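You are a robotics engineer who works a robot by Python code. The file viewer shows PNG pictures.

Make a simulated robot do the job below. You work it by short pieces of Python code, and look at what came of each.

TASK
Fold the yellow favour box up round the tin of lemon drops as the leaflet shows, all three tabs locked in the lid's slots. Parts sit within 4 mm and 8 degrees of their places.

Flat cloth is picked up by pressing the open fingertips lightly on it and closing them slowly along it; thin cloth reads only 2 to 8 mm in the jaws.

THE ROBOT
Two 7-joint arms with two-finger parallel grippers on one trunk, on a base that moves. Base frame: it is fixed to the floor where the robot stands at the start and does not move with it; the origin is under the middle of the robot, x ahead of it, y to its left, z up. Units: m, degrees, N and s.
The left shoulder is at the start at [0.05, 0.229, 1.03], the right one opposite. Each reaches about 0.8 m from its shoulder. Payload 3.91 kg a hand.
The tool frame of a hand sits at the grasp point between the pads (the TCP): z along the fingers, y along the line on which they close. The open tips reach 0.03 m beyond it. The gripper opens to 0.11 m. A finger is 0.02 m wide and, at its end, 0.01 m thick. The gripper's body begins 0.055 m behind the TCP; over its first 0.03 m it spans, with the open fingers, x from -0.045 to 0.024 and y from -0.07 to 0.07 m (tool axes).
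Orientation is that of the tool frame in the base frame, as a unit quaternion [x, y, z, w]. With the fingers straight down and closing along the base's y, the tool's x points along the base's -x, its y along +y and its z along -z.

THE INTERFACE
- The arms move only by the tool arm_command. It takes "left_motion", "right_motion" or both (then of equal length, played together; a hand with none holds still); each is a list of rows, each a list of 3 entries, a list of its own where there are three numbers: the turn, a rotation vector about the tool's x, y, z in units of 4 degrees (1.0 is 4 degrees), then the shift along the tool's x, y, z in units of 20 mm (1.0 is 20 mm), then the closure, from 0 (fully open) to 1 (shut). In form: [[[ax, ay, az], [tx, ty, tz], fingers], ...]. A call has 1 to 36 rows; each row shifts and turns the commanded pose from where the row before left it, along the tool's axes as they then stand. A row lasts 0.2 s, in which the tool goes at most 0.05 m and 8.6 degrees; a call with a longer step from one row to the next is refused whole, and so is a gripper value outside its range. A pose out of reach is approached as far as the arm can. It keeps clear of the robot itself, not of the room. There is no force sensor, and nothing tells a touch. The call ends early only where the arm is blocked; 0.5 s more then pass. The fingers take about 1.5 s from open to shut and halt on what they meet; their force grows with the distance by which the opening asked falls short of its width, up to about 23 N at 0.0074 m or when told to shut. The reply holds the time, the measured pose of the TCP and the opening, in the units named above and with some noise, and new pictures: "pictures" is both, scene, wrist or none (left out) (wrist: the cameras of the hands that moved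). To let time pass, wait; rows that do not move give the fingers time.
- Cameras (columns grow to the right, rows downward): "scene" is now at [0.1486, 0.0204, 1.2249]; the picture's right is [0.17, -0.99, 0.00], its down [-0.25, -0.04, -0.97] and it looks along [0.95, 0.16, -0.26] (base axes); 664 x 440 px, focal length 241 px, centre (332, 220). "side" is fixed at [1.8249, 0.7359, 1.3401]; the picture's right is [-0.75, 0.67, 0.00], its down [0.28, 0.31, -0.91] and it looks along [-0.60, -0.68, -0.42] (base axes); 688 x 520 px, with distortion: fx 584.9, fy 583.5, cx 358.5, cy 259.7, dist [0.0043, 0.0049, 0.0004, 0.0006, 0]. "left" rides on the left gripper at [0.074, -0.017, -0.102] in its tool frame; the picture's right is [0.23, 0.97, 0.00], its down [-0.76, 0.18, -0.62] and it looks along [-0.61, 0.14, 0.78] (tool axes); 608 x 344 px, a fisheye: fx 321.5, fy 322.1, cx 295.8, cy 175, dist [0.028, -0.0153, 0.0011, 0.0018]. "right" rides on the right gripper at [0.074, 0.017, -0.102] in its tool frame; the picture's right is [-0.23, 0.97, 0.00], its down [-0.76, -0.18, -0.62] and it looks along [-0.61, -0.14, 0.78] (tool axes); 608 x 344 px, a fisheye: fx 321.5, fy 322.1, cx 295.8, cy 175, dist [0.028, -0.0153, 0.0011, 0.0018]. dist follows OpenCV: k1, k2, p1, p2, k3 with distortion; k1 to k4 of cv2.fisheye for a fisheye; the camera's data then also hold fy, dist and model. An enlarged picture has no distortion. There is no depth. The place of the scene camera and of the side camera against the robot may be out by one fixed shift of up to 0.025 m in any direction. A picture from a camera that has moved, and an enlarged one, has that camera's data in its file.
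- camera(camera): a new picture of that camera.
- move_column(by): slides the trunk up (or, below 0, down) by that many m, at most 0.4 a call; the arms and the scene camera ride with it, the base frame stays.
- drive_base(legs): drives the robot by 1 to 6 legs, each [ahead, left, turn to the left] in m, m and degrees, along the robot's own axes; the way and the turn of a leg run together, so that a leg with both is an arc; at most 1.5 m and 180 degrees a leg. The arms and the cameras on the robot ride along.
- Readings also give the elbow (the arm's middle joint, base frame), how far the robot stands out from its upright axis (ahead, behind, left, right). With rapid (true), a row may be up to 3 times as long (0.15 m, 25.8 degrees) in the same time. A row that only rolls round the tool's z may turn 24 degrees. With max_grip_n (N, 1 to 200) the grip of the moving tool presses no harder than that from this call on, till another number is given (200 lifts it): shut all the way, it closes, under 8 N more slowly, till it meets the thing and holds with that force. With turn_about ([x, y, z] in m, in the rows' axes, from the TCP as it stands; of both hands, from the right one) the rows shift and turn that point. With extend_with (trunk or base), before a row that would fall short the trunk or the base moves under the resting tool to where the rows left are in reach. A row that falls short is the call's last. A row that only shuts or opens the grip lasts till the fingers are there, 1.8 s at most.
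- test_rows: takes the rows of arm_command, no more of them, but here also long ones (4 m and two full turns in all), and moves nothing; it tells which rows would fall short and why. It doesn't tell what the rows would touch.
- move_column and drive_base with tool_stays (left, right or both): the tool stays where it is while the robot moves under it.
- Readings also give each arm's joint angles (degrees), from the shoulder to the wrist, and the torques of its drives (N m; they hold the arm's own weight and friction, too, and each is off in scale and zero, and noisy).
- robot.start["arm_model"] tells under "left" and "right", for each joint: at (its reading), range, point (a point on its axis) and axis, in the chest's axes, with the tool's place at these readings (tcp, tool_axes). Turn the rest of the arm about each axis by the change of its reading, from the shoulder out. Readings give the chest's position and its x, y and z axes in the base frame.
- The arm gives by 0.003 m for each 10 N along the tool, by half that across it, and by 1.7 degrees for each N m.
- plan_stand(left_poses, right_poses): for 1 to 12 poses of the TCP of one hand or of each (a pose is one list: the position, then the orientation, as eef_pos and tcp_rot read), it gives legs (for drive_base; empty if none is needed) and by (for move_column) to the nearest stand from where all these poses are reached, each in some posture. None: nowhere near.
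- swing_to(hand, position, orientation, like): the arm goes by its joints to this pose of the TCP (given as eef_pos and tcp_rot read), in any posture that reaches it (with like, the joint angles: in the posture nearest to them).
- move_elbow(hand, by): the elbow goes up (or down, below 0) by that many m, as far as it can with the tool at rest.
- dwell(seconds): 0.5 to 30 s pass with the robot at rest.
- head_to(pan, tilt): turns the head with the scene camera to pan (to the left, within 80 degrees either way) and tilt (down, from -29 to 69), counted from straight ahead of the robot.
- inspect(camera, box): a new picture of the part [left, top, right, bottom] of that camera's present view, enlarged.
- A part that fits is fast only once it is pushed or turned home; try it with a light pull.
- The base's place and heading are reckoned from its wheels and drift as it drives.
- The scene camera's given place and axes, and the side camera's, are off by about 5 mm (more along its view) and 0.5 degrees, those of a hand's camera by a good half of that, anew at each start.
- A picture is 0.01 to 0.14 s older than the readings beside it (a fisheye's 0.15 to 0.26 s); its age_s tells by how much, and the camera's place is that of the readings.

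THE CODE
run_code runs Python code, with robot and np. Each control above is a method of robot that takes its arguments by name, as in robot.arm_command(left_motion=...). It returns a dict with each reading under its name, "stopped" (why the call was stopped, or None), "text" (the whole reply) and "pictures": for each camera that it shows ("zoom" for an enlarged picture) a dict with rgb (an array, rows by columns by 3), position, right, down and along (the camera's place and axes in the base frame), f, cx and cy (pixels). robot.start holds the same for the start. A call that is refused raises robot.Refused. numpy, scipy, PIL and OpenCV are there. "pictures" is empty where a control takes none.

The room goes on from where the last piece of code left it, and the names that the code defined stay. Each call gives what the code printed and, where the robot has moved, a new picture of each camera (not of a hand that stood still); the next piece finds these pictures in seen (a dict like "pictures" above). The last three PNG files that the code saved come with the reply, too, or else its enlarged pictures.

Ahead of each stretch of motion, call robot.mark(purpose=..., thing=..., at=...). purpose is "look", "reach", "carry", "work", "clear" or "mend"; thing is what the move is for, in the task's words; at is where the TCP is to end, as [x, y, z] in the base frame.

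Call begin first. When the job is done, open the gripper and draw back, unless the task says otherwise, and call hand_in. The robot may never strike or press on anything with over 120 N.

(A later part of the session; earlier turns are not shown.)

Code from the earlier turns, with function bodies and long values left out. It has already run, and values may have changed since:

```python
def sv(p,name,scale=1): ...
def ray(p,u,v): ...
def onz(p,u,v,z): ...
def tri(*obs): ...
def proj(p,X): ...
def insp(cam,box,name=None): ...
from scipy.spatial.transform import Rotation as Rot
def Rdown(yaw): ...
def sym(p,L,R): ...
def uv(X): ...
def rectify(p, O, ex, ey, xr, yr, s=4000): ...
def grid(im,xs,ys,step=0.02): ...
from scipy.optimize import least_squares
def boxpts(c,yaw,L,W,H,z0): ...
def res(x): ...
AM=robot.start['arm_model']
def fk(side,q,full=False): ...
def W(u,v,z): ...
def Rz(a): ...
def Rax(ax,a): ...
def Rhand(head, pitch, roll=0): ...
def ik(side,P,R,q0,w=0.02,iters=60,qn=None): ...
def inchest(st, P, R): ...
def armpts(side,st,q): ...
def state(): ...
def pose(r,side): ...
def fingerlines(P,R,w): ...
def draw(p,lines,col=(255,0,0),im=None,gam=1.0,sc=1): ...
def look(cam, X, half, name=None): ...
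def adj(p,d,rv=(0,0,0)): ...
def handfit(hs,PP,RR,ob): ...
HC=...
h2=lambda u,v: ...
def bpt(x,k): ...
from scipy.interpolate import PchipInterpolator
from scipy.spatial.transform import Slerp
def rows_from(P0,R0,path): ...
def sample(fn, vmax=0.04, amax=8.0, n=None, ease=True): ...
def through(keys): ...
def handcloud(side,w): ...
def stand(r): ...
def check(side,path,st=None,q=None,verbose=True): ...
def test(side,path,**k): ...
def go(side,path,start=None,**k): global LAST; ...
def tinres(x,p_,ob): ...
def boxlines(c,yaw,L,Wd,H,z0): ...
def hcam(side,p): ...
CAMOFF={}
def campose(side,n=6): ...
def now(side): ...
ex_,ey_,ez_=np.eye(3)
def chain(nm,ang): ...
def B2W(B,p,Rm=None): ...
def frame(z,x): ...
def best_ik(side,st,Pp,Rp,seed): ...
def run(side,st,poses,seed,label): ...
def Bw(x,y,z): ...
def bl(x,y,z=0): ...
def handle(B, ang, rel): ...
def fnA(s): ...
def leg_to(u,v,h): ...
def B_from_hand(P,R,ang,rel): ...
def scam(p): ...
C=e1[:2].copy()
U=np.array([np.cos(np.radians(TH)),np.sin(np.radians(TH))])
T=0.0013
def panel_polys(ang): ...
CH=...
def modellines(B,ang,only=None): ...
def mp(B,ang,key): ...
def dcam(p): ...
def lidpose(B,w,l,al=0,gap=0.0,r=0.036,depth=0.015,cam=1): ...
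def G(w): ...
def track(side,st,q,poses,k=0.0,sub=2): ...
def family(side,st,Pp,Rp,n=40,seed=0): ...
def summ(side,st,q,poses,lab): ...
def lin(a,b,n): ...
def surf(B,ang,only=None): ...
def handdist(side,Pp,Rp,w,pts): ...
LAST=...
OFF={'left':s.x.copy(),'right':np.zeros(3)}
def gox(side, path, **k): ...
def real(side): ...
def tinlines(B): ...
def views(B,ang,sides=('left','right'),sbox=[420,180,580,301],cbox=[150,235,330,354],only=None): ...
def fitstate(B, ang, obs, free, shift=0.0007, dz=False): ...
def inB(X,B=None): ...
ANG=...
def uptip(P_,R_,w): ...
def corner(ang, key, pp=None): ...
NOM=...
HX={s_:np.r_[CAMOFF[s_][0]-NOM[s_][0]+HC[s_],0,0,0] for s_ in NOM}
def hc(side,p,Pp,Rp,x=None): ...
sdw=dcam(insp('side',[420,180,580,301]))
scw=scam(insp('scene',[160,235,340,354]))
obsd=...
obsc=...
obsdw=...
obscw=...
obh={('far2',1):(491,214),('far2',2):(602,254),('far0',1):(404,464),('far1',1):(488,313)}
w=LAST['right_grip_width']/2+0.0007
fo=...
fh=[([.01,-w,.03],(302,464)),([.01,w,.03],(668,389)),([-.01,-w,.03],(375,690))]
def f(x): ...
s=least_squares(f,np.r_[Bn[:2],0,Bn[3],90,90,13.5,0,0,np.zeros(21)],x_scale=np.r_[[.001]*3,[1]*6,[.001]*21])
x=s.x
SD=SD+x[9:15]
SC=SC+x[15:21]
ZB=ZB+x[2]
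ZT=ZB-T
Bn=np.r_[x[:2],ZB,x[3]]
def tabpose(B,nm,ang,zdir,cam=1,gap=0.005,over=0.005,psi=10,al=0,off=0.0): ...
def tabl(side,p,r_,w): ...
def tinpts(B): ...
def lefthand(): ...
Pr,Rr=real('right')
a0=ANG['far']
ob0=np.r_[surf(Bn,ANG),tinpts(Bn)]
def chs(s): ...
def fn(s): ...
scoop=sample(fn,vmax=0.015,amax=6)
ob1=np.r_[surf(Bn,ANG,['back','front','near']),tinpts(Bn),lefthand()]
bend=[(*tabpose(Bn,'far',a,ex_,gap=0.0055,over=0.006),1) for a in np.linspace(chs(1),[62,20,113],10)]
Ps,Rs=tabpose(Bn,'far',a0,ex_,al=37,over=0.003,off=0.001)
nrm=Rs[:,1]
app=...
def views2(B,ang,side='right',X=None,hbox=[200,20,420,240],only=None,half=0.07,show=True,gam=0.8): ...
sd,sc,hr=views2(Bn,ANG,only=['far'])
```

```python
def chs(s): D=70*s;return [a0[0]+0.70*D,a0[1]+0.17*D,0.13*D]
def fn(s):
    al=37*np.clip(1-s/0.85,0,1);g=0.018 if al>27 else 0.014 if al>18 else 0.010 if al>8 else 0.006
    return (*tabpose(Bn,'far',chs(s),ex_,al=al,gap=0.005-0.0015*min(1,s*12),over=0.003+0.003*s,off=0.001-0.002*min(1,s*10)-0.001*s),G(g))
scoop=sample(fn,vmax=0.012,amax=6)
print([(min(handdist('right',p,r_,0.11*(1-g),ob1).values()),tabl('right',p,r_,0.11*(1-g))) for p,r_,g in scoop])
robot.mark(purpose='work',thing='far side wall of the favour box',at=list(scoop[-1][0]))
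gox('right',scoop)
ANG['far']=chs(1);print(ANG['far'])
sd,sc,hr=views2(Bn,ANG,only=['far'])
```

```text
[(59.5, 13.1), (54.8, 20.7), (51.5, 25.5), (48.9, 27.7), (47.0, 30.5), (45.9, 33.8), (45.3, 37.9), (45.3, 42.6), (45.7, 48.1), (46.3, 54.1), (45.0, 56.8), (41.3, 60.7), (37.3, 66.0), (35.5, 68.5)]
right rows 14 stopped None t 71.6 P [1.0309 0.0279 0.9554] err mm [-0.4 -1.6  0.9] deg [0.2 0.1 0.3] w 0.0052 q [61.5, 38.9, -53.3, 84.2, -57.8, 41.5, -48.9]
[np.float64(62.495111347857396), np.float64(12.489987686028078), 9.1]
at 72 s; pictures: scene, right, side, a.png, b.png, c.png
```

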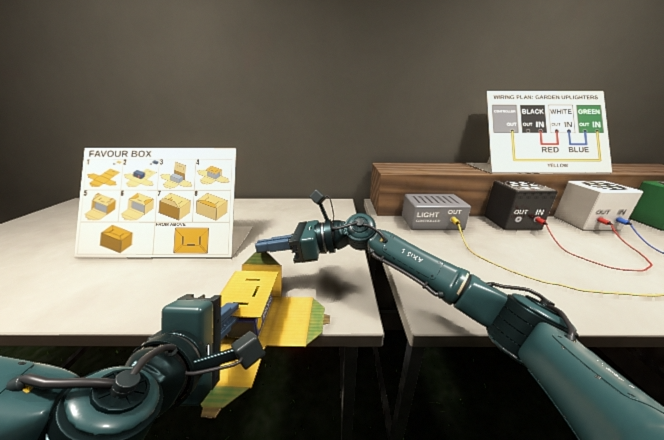

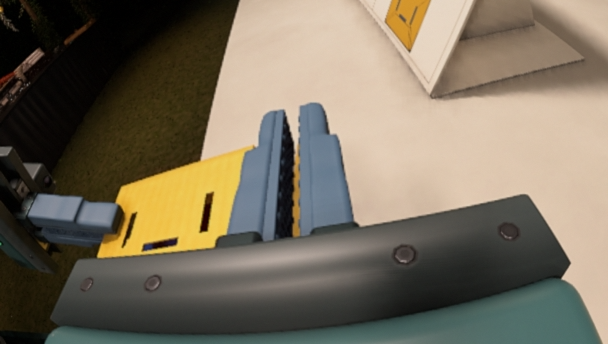

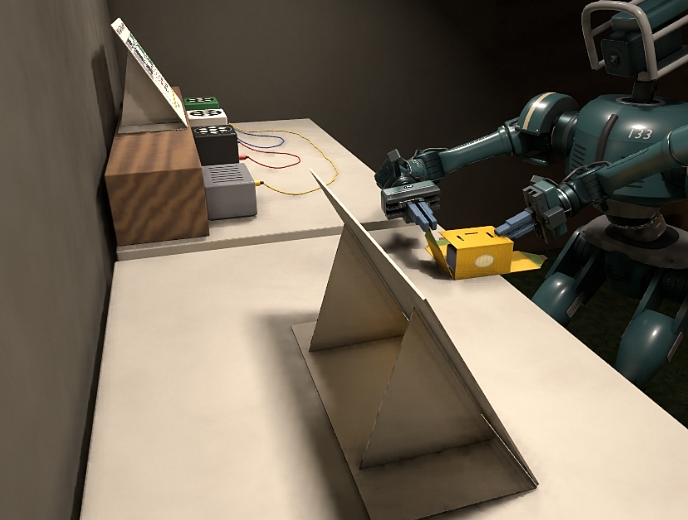

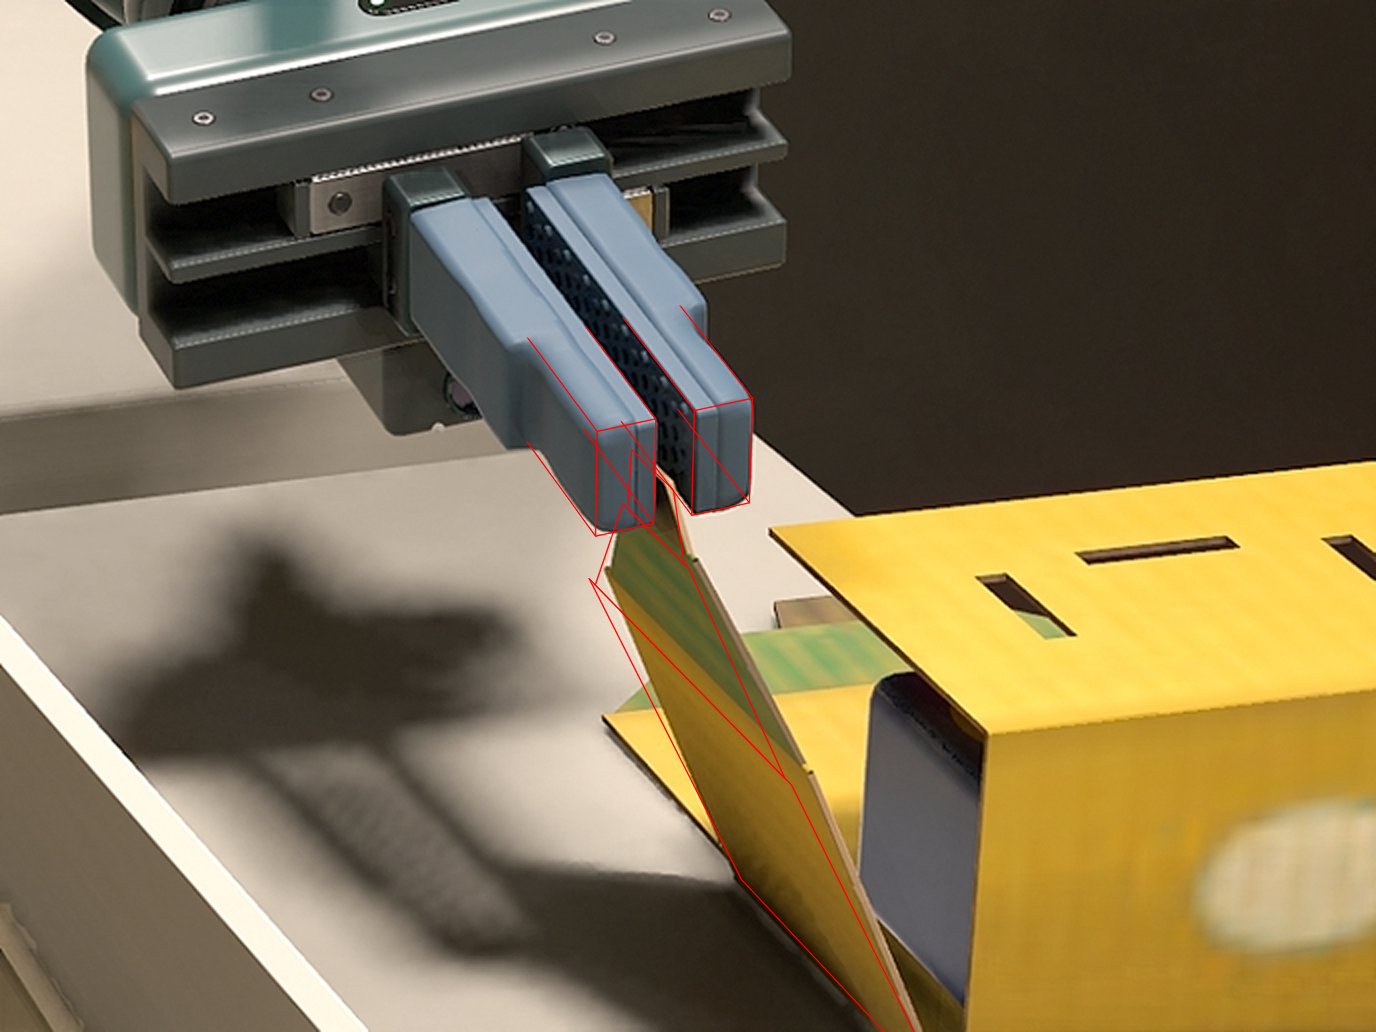

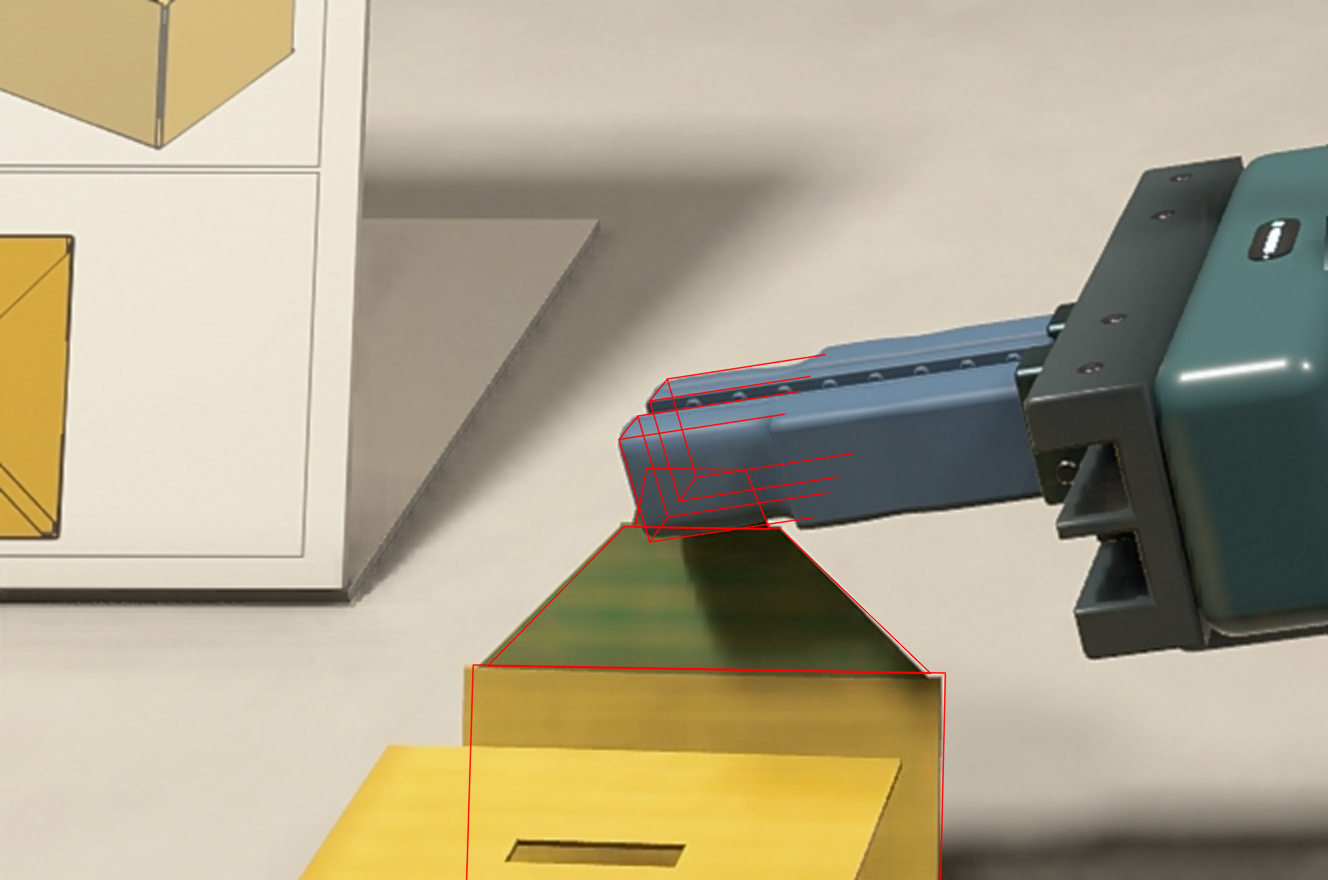

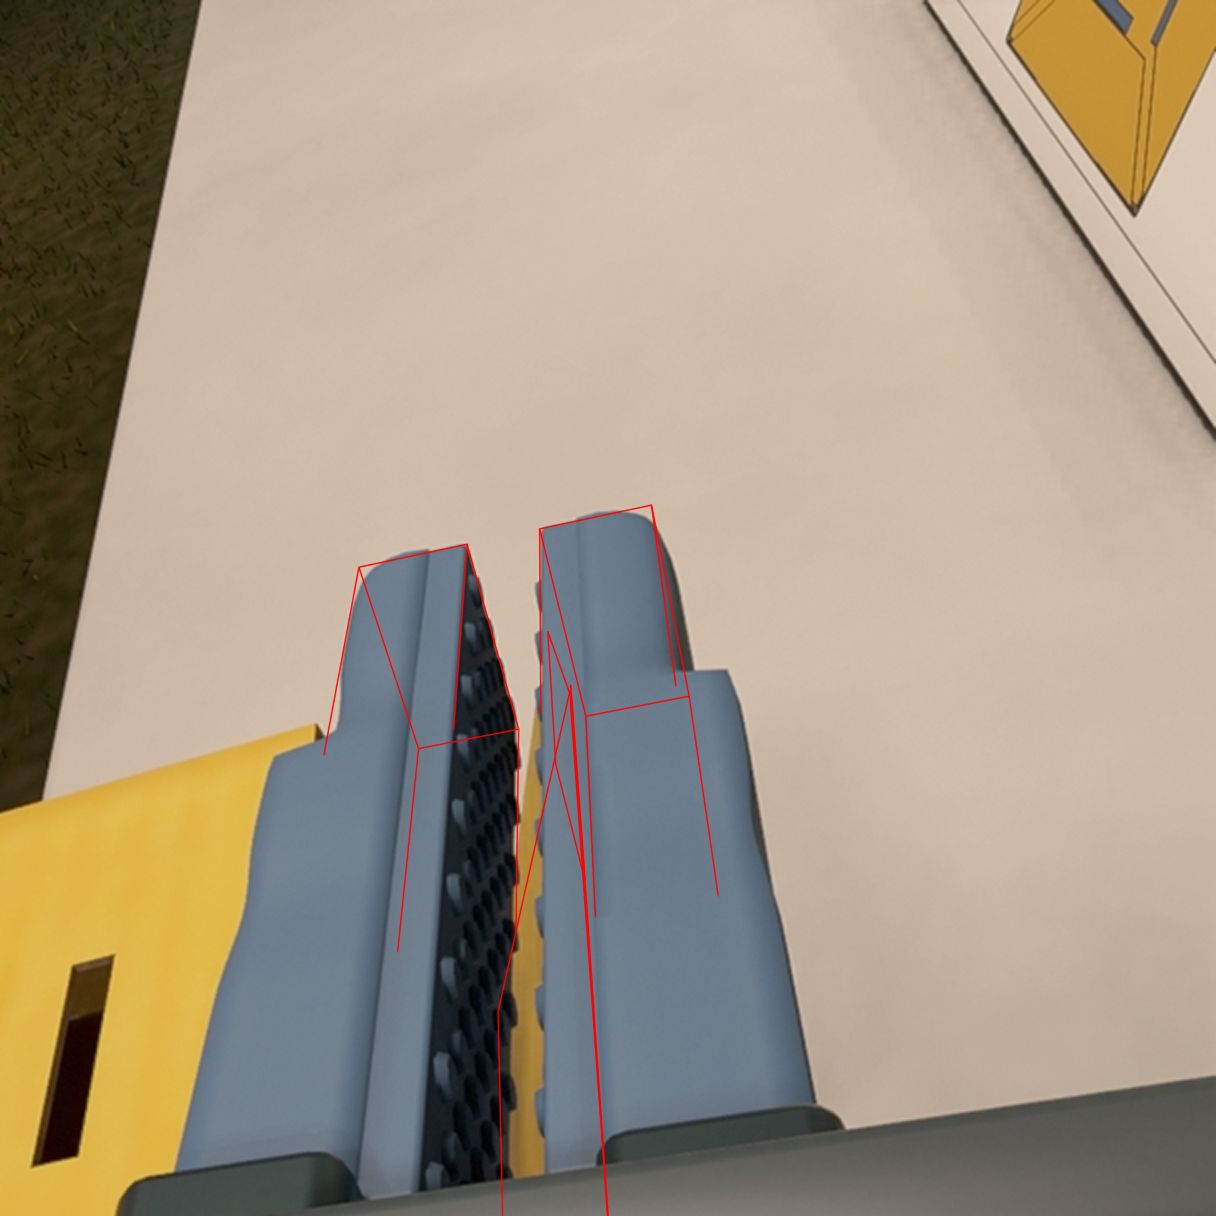

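```python
def fit2(B,ang,obs,free,shift=0.0006,prior=None,lockB=0.001):
    def unpack(x):
        an={k:list(v) for k,v in ang.items()}
        for (c,i),v in zip(free,x[3:]): an[c][i]=v
        return np.array([x[0],x[1],ZB,x[2]]),an
    n=3+len(free)
    def f(x):
        Bx,an=unpack(x[:n]);pp=panel_polys(an);o=[]
        for j,(p,ob,*sg) in enumerate(obs):
            d=x[n+3*j:n+3*j+3];pj=adj(p,d)
            o+=[(proj(pj,[B2W(Bx,corner(an,k,pp)) for k in ob])-np.array([h2(*c) for c in ob.values()])).ravel()/(sg[0] if sg else 1),d/shift]
        return np.r_[np.concatenate(o),(x[:2]-B[:2])/lockB,(x[2]-B[3])/(lockB*700),[(x[3+k]-ang[c][i])/(1.0 if c=='back' and lockB<0.005 else 40) for k,(c,i) in enumerate(free)]]
    s=least_squares(f,np.r_[B[0],B[1],B[3],[ang[c][i] for c,i in free],np.zeros(3*len(obs))],x_scale=np.r_[.001,.001,1,np.ones(len(free)),np.ones(3*len(obs))*.001])
    Bx,an=unpack(s.x[:n]);print('B',Bx,{k:np.round(v,1).tolist() for k,v in an.items()},'maxres',np.abs(s.fun).max().round(1),'shifts',(s.x[n:]*1000).round(1));return Bx,an
FAR=[('far',0),('far',1),('far',2)];BK=[('back',0),('back',1)]
Bn,ANG=fit2(Bn,ANG,[(sd,{('far0',1,'m'):(807,768),('far0',2,'o'):(605,568),('far1',1,'m'):(694,558),('far2',1,'m'):(671,480),('back1',2,'o'):(769,529),('back1',3,'o'):(988,734)}),
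  (sc,{('far0',1,'m'):(464,668),('far0',2,'m'):(941,677),('far1',1,'m'):(624,524),('far1',2,'m'):(780,527),('back1',3,'o'):(387,745),('back1',2,'o'):(902,759)})],FAR+BK)
def padrel(side,nm,cam=1):
    Pp,Rp=real(side);pts,ds=chain(nm,ANG[nm]);e=ds[2];n=np.cross(np.cross(ez_,CH[nm][0]),e)
    Rb=Rz(Bn[3]);c=Rb.T@(Pp+Rp@np.array([-0.01*cam,0,0.03])-Bn[:3])-pts[2];xe=Rb.T@Rp[:,0]*cam
    print('gap %.1f off %.1f along hinge %s; hand-tab angle %.1f'%(c@e*1000,c@n*1000,(c*1000).round(1),np.degrees(np.arctan2(-xe@n,xe@e))))
padrel('right','far')
```

```text
B [ 0.9526  0.0925  0.8492 63.6308] {'back': [89.8, 90.7], 'front': [0, 0, 0], 'near': [0.5, 0.0, 0.0], 'far': [66.3, 3.7, 8.2]} maxres 1.5 shifts [-0.1  0.1 -0.2  0.1 -0.1 -0.2]
gap 3.4 off -0.3 along hinge [ 4.9 -0.4  3.4]; hand-tab angle 5.7
at 72 s; pictures: none, as the robot has not moved
```

```python
obs_={'front':surf(Bn,ANG,['front']),'lid':surf(Bn,ANG,['back']),'left':lefthand(),'near':surf(Bn,ANG,['near'])}
st=stand(LAST);rg=np.array(AM['right']['range'])
for a in([62,20,113],[66,10,113],[70,8,113],[60,10,113],[55,15,113],[66,6,113]):
    p,r_=tabpose(Bn,'far',a,ex_,gap=0.0056,over=0.006)
    seq=[tabpose(Bn,'far',b,ex_,gap=0.0056,over=0.006) for b in np.linspace(ANG['far'],a,20)]
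    q,e=track('right',st,LAST['right_joint angles'],seq)[-1]
    print(a,{k:min(handdist('right',p,r_,0.001,o).items(),key=lambda t:t[1]) for k,o in obs_.items()},tabl('right',p,r_,0.001),q.round(),round(e,4))
```

```text
[62, 20, 113] {'front': ('body', 2.7), 'lid': ('f-', 6.1), 'left': ('cam', 93.4), 'near': ('cam', 74.8)} 3.1 [  39.   34.  -37.   97.  -75.   27. -156.] 0.0
[66, 10, 113] {'front': ('body', 8.6), 'lid': ('f-', 3.5), 'left': ('cam', 93.4), 'near': ('cam', 84.9)} 9.7 [  41.   36.  -39.   98.  -76.   25. -147.] 0.0
[70, 8, 113] {'front': ('body', 8.7), 'lid': ('f-', 2.0), 'left': ('cam', 93.4), 'near': ('cam', 81.9)} 9.9 [  41.   36.  -39.   99.  -76.   25. -148.] 0.0
[60, 10, 113] {'front': ('body', 10.4), 'lid': ('f-', 10.1), 'left': ('cam', 93.5), 'near': ('cam', 94.8)} 11.6 [  42.   36.  -40.   96.  -75.   27. -141.] 0.0
[55, 15, 113] {'front': ('body', 7.2), 'lid': ('f-', 14.8), 'left': ('cam', 93.9), 'near': ('cam', 93.8)} 8.4 [  42.   35.  -39.   95.  -75.   28. -143.] 0.0
[66, 6, 113] {'front': ('body', 11.8), 'lid': ('f-', 4.6), 'left': ('cam', 93.3), 'near': ('cam', 92.1)} 13.1 [  42.   36.  -40.   98.  -76.   25. -141.] 0.0
at 72 s; pictures: none, as the robot has not moved
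```

```python
Pq,Rq=tabpose(Bn,'far',ANG['far'],ex_,gap=0.0056,over=0.006,off=-0.0005)
Pr,Rr=real('right')
robot.mark(purpose='reach',thing='far side tab of the favour box',at=list(Pq))
gox('right',[(0.5*(Pr+Pq),Slerp([0,1],Rot.from_matrix([Rr,Rq]))(0.5).as_matrix(),G(0.006)),(Pq,Rq,G(0.006)),(Pq,Rq,G(0.006)),(Pq,Rq,1)],max_grip_n=10)
sd,sc,hr=views2(Bn,ANG,only=['far'],show=False)
```

```text
right rows 4 stopped None t 72.8 P [1.0323 0.0282 0.9579] err mm [-0.4 -0.   0.5] deg [-0.1 -0.2  0. ] w 0.0005 q [62.3, 38.7, -54.0, 83.4, -56.6, 42.0, -44.2]
at 73 s; pictures: scene, right, side, a.png, b.png, c.png
```

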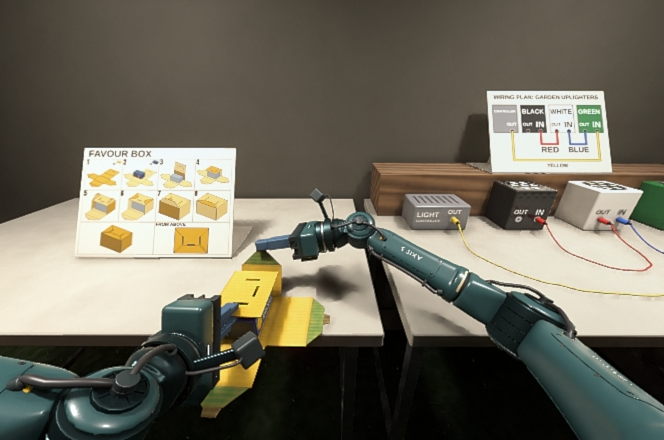

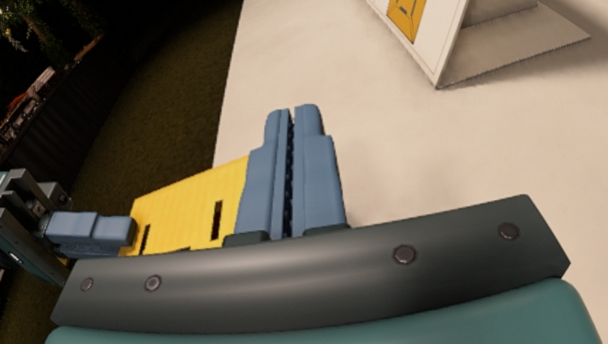

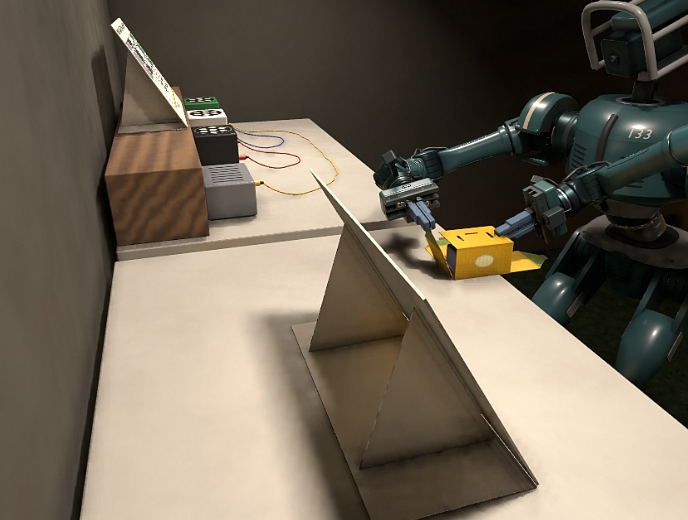

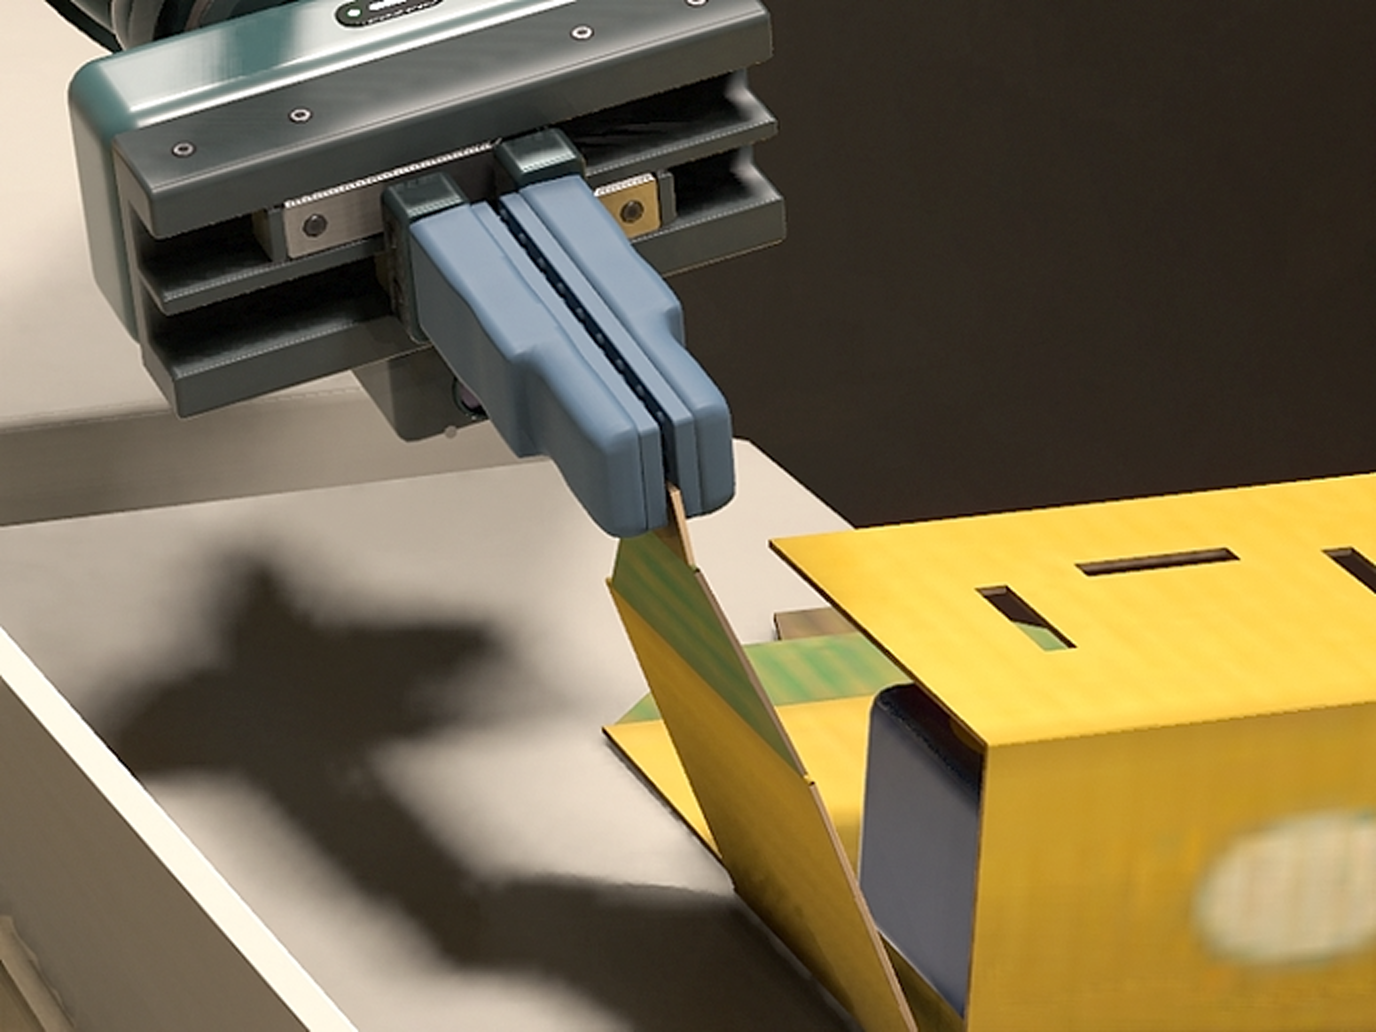

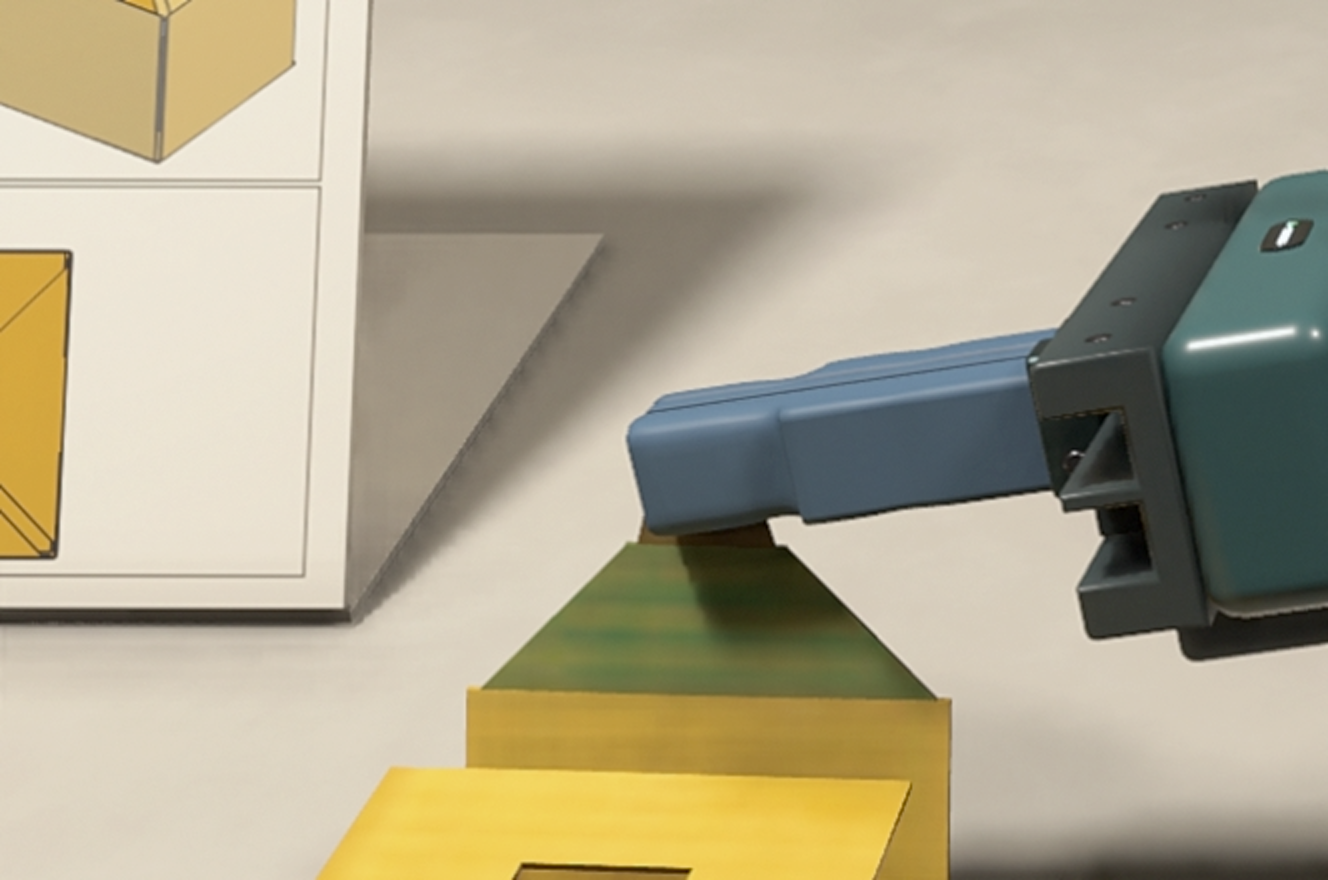

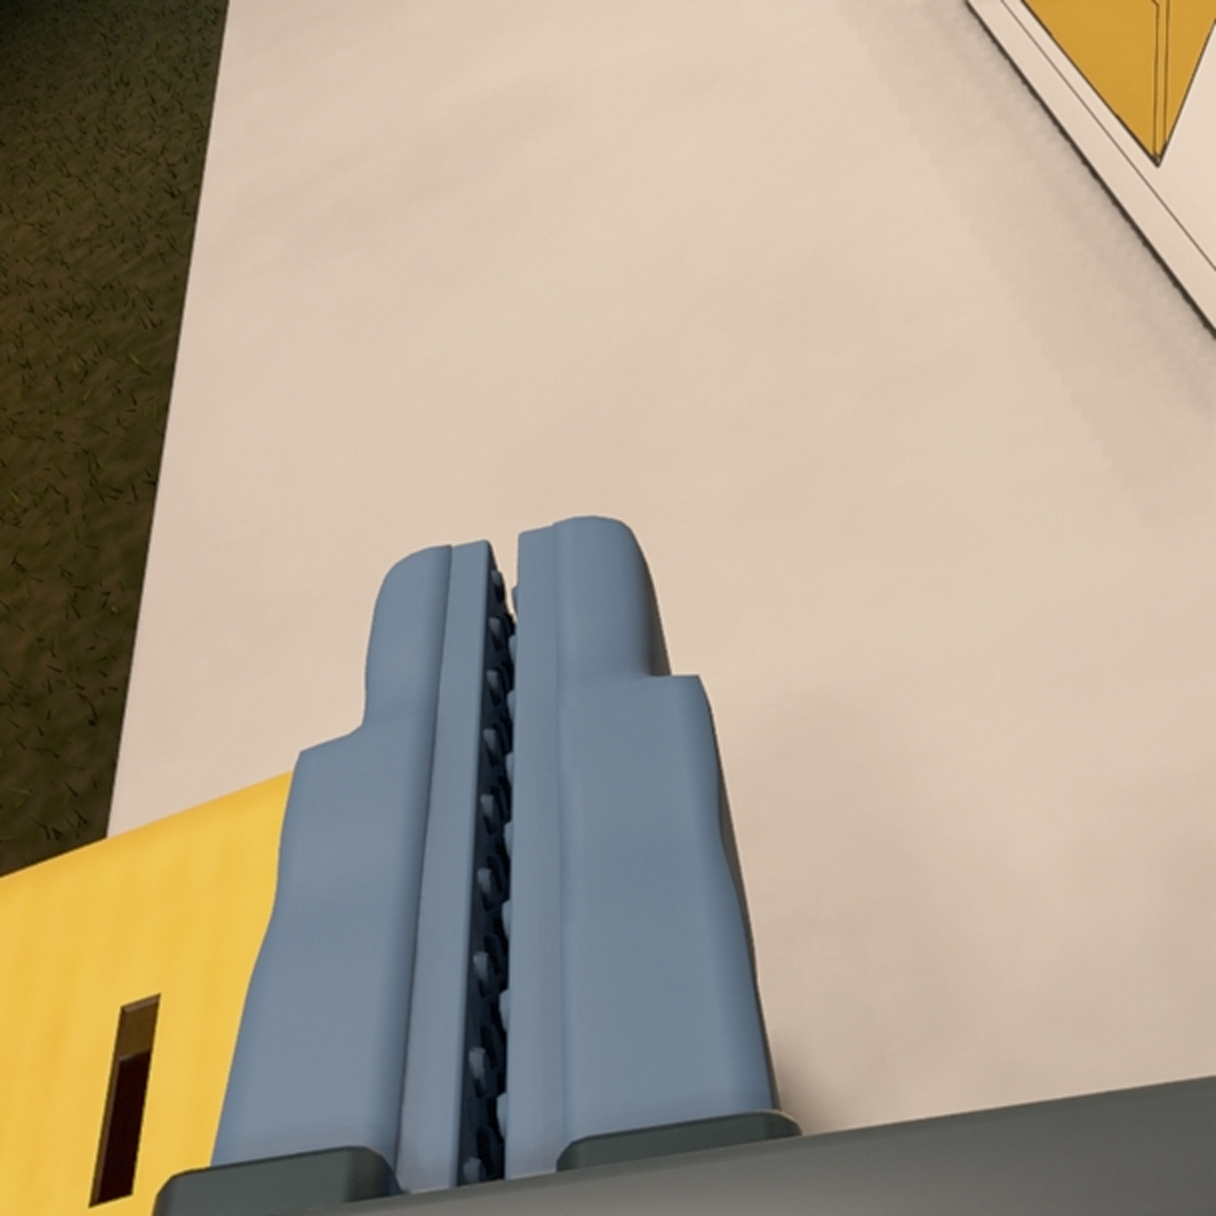

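```python
Bn,ANG=fit2(Bn,ANG,[(sd,{('far0',1,'m'):(810,779),('far0',2,'o'):(607,580),('far1',1,'m'):(696,568),('far2',1,'m'):(673,487),('back1',2,'o'):(769,540),('back1',3,'o'):(988,745)}),
  (sc,{('far0',1,'m'):(467,689),('far0',2,'m'):(951,700),('far1',1,'m'):(628,545),('far1',2,'m'):(785,548),('back1',3,'o'):(391,768),('back1',2,'o'):(911,782)})],FAR+BK)
padrel('right','far')
Pr,Rr=real('right')
print('pad corners seen (673,419),(673,524); model',proj(sd,[Pr+Rr@np.array([x,0,.03]) for x in(.01,-.01)])*2+0.5)
def tabframe(B,nm,ang):
    pts,ds=chain(nm,ang);o=CH[nm][0];w_=np.cross(ez_,o);return B2W(B,pts[2],np.array([ds[2],w_,np.cross(ds[2],w_)]).T)
def held(B,nm,a0,P0,R0):
    o0,F0=tabframe(B,nm,a0);rp=F0.T@(P0-o0);rr=F0.T@R0
    def g(a,B=B): o,F=tabframe(B,nm,a);return o+F@rp,F@rr
    return g
a_st=list(ANG['far']);a_st[2]=78.2-a_st[0]-a_st[1]
hold=held(Bn,'far',a_st,Pr,Rr)
pi=PchipInterpolator([0,0.2,1],np.array([a_st,[64,13,22],[61,15,112]]))
bend=sample(lambda s:(*hold(pi(s)),1.),amax=7)
p,r_=hold([61,15,112]);print({k:min(handdist('right',p,r_,0.001,o).items(),key=lambda t:t[1]) for k,o in obs_.items()},handdist('right',p,r_,0.0005,surf(Bn,{**ANG,'far':[61,15,112]},['far0','far1'])))
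robot.mark(purpose='work',thing='far side tab of the favour box',at=list(p))
gox('right',bend+[bend[-1]]*4)
ANG['far']=[61,15,112]
sd,sc,hr=views2(Bn,ANG,only=['far'],show=False)
```

```text
B [ 0.9526  0.0925  0.8492 63.6052] {'back': [89.8, 90.6], 'front': [0, 0, 0], 'near': [0.5, 0.0, 0.0], 'far': [66.6, 3.9, 7.6]} maxres 2.1 shifts [-0.1  0.1 -0.3  0.1 -0.1  0. ]
gap 5.9 off -0.3 along hinge [ 5.8 -0.9  5.9]; hand-tab angle 0.3
pad corners seen (673,419),(673,524); model [[666.7411 415.2551]
 [675.3176 517.3476]]
{'front': ('body', 6.5), 'lid': ('f-', 7.7), 'left': ('cam', 93.5), 'near': ('cam', 85.3)} {'body': 29.2, 'cam': 102.6, 'f+': 4.9, 'f-': 0.7}
right rows 21 stopped None t 77.1 P [1.012  0.0374 0.9401] err mm [-1.4 -0.2  8.3] deg [-0.2 -0.7 -0.3] w 0.0005 q [41.3, 35.0, -38.1, 96.7, -76.1, 26.5, -146.5]
at 77 s; pictures: scene, right, side, a.png, b.png, c.png
```

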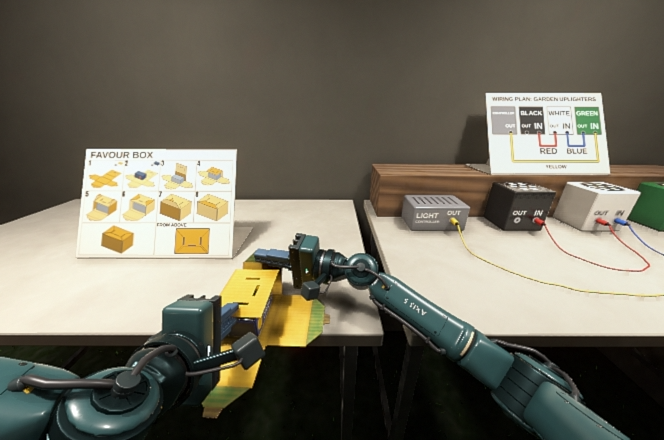

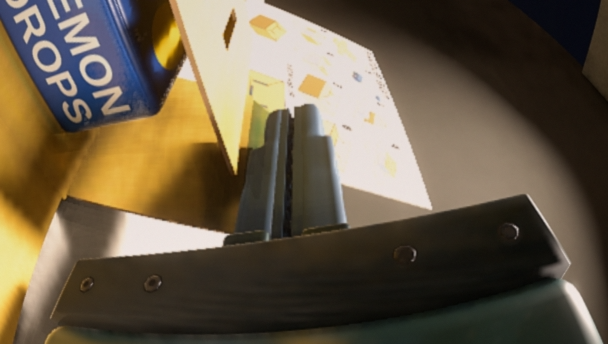

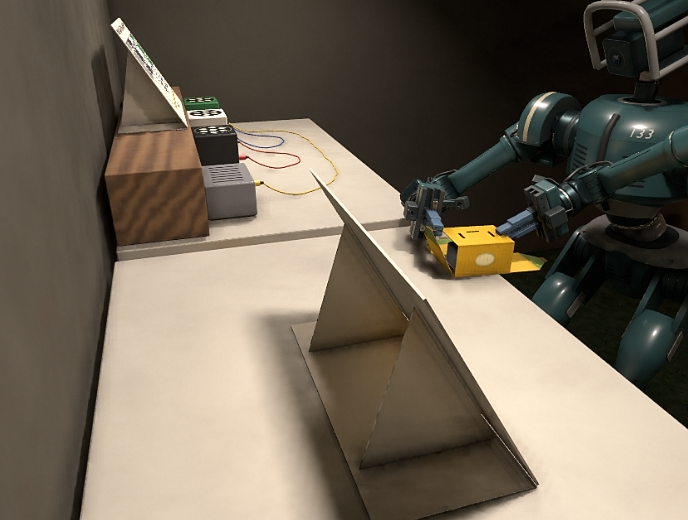

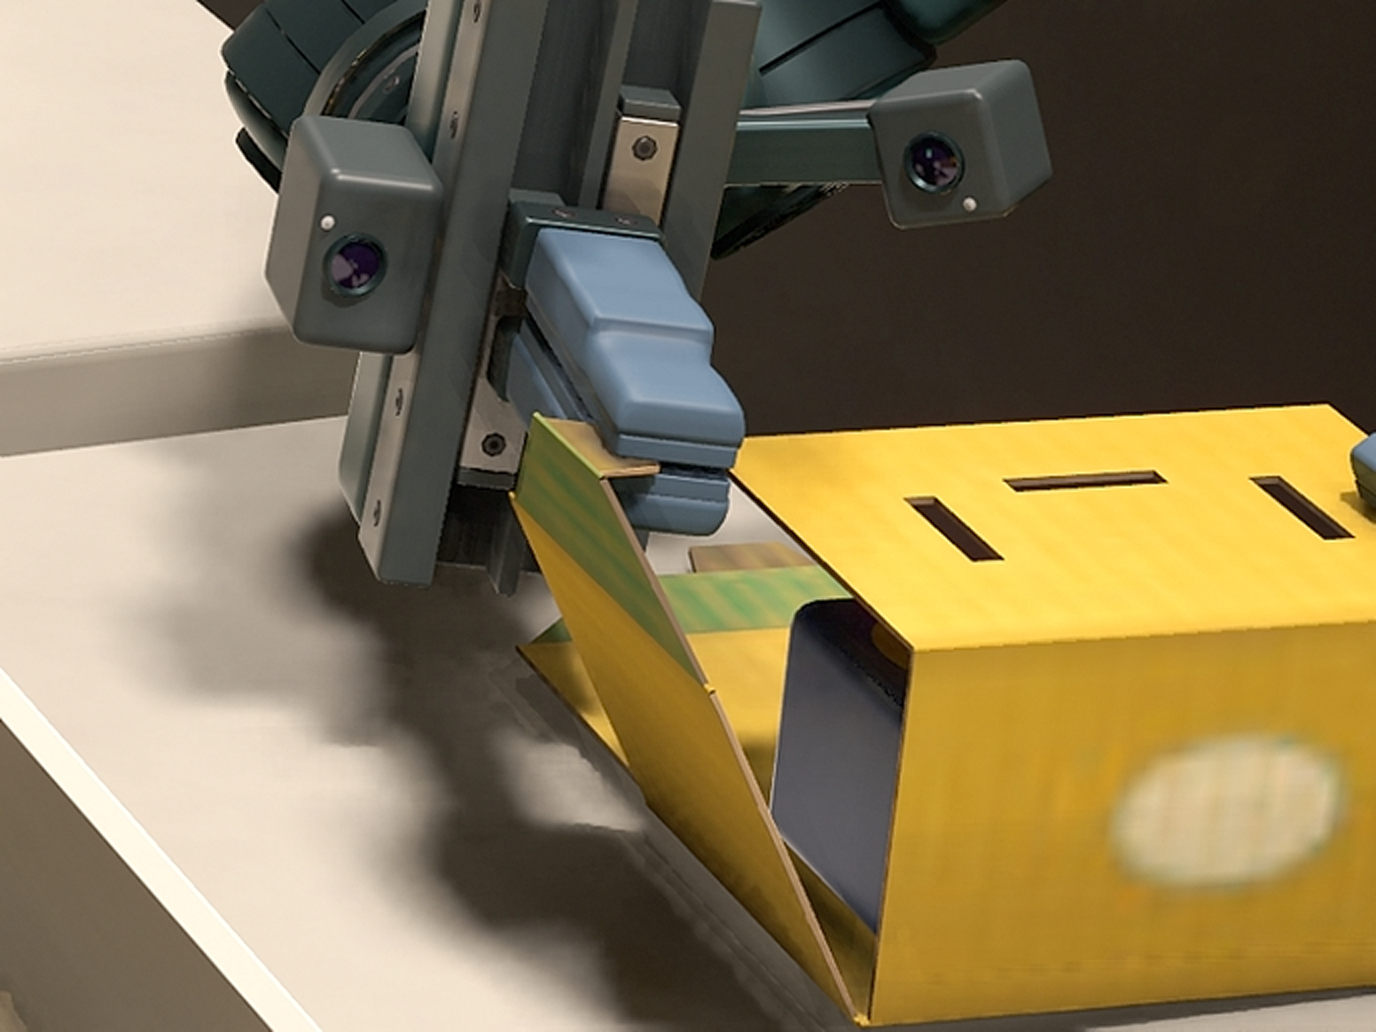

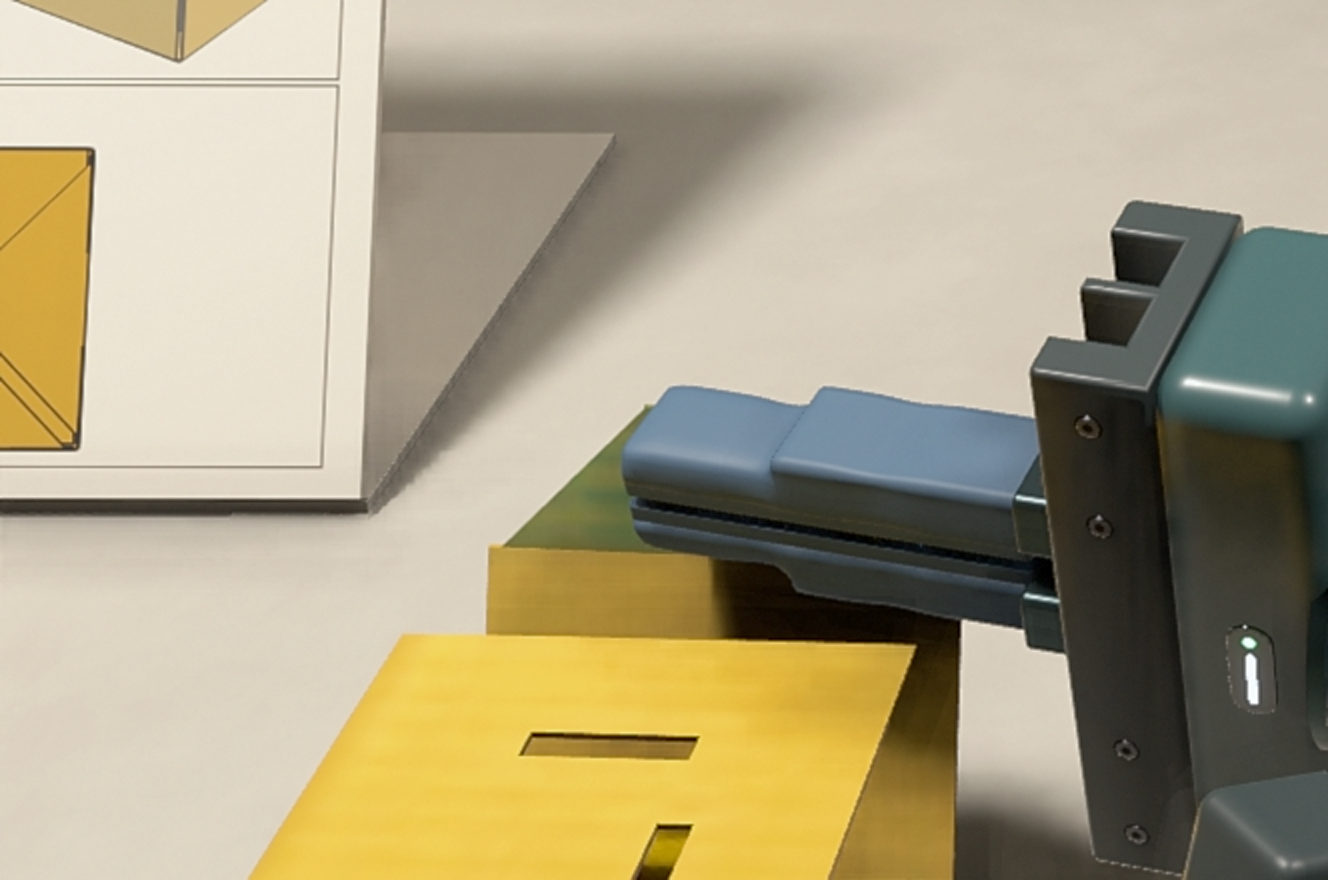

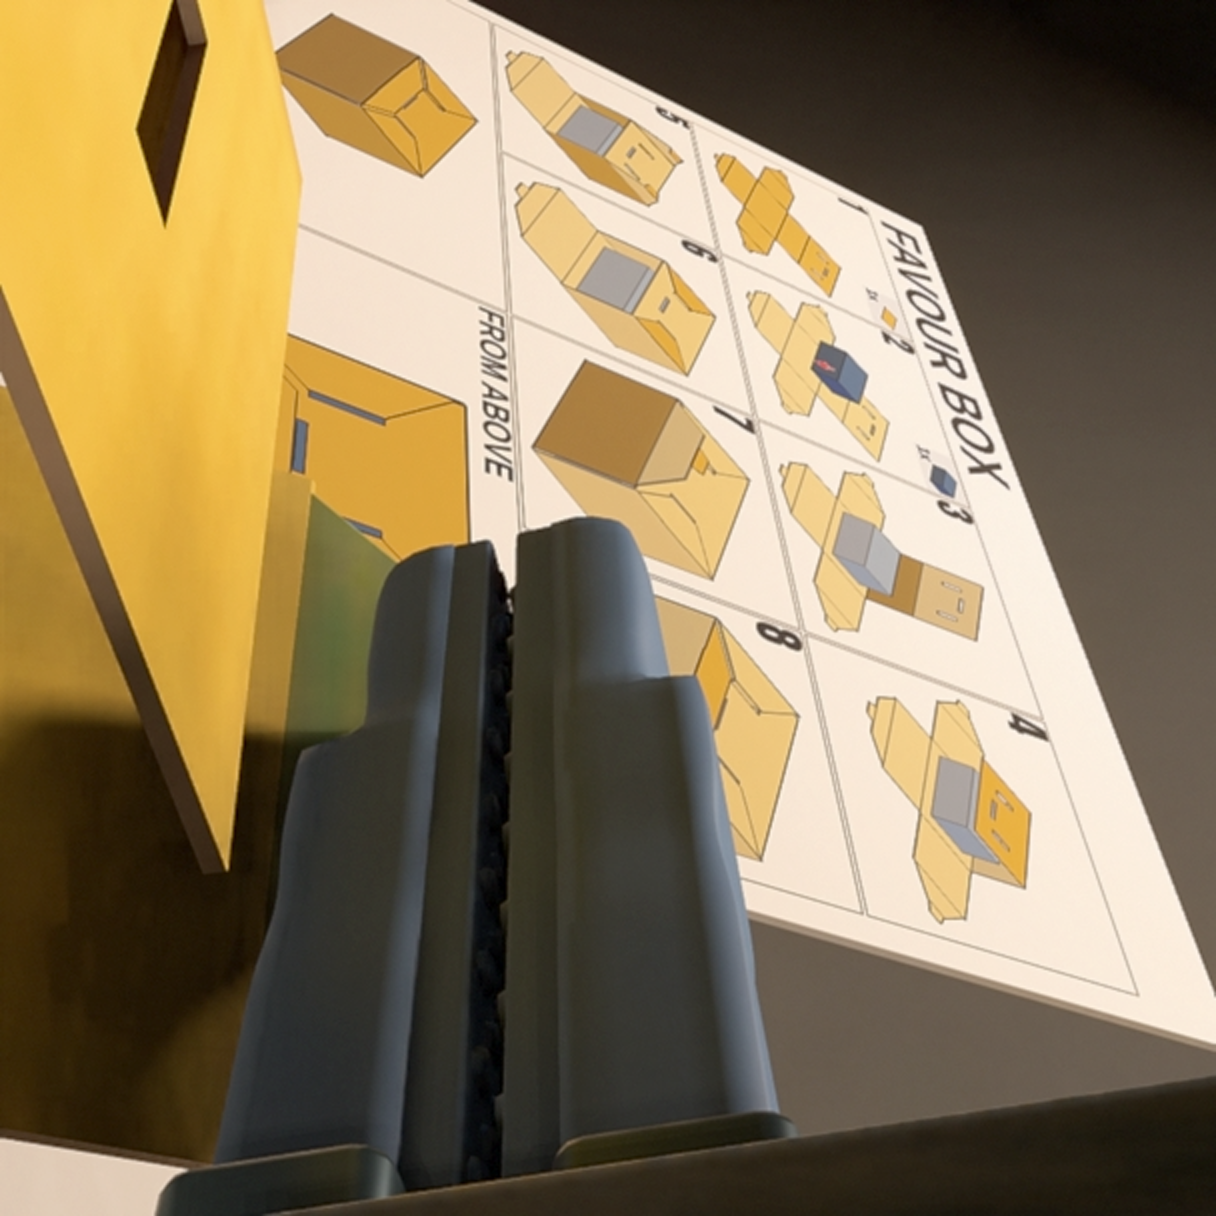

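```python
print(LAST['text'])
st=stand(LAST);ap=armpts('right',st,LAST['right_joint angles']);print(ap, uv(np.array(LAST['right_elbow'])))
for t_ in np.linspace(0,1,6): print(ap[1]+(ap[2]-ap[1])*t_)
sv(insp('scene',[380,270,600,416]),'a.png',2)
sv(insp('side',[385,130,545,251]),'b.png',2)
```

```text
t: 77.1
left_eef_pos: [0.8888, 0.1299, 0.9246]
left_tcp_rot: [-0.442, 0.71, -0.463, 0.292]
left_grip_width: 0.0071
left_joint angles: [119.4, 20.5, -123.7, 132.3, 22.5, -68.4, -151.2]
left_joint torques: [10.76, 0.71, 4.6, -1.32, -0.68, -0.5, -0.22]
left_elbow: [0.7788, 0.4521, 1.1682]
right_eef_pos: [1.012, 0.0374, 0.9401]
right_tcp_rot: [0.167, 0.677, 0.662, 0.277]
right_grip_width: 0.0005
right_joint angles: [41.3, 35.0, -38.1, 96.7, -76.1, 26.5, -146.5]
right_joint torques: [2.02, -4.25, 0.77, -0.67, 0.99, -0.7, -0.04]
right_elbow: [0.6502, -0.2612, 0.8437]
right joints allow a turn about the tool's z of: [360.0, -20.0]
trunk travel left (down, up): [-0.252, 0.251]
robot x, y, heading: [0.4463, 0.1534, -4.1]
stands out: [0.598, 0.295, 0.393, 0.47]
chest position: [0.4431, 0.1523, 1.0317]
chest axes: [[0.9975, -0.071, 0.0045], [0.071, 0.9975, -0.002], [-0.0043, 0.0023, 1.0]]
head pan, tilt: [-19.9, 24.9]
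[array([-0.3232, -0.1068,  1.0317]), array([-0.0926, -0.2008,  0.846 ]), array([0.0769, 0.0324, 0.9313]), array([0.1175, 0.2179, 0.9368])] [-0.0904 -0.201   0.8437]
[-0.0926 -0.2008  0.846 ]
[-0.0587 -0.1541  0.8631]
[-0.0248 -0.1075  0.8801]
[ 0.0091 -0.0609  0.8972]
[ 0.043  -0.0143  0.9143]
[0.0769 0.0324 0.9313]
at 77 s; pictures: a.png, b.png
```

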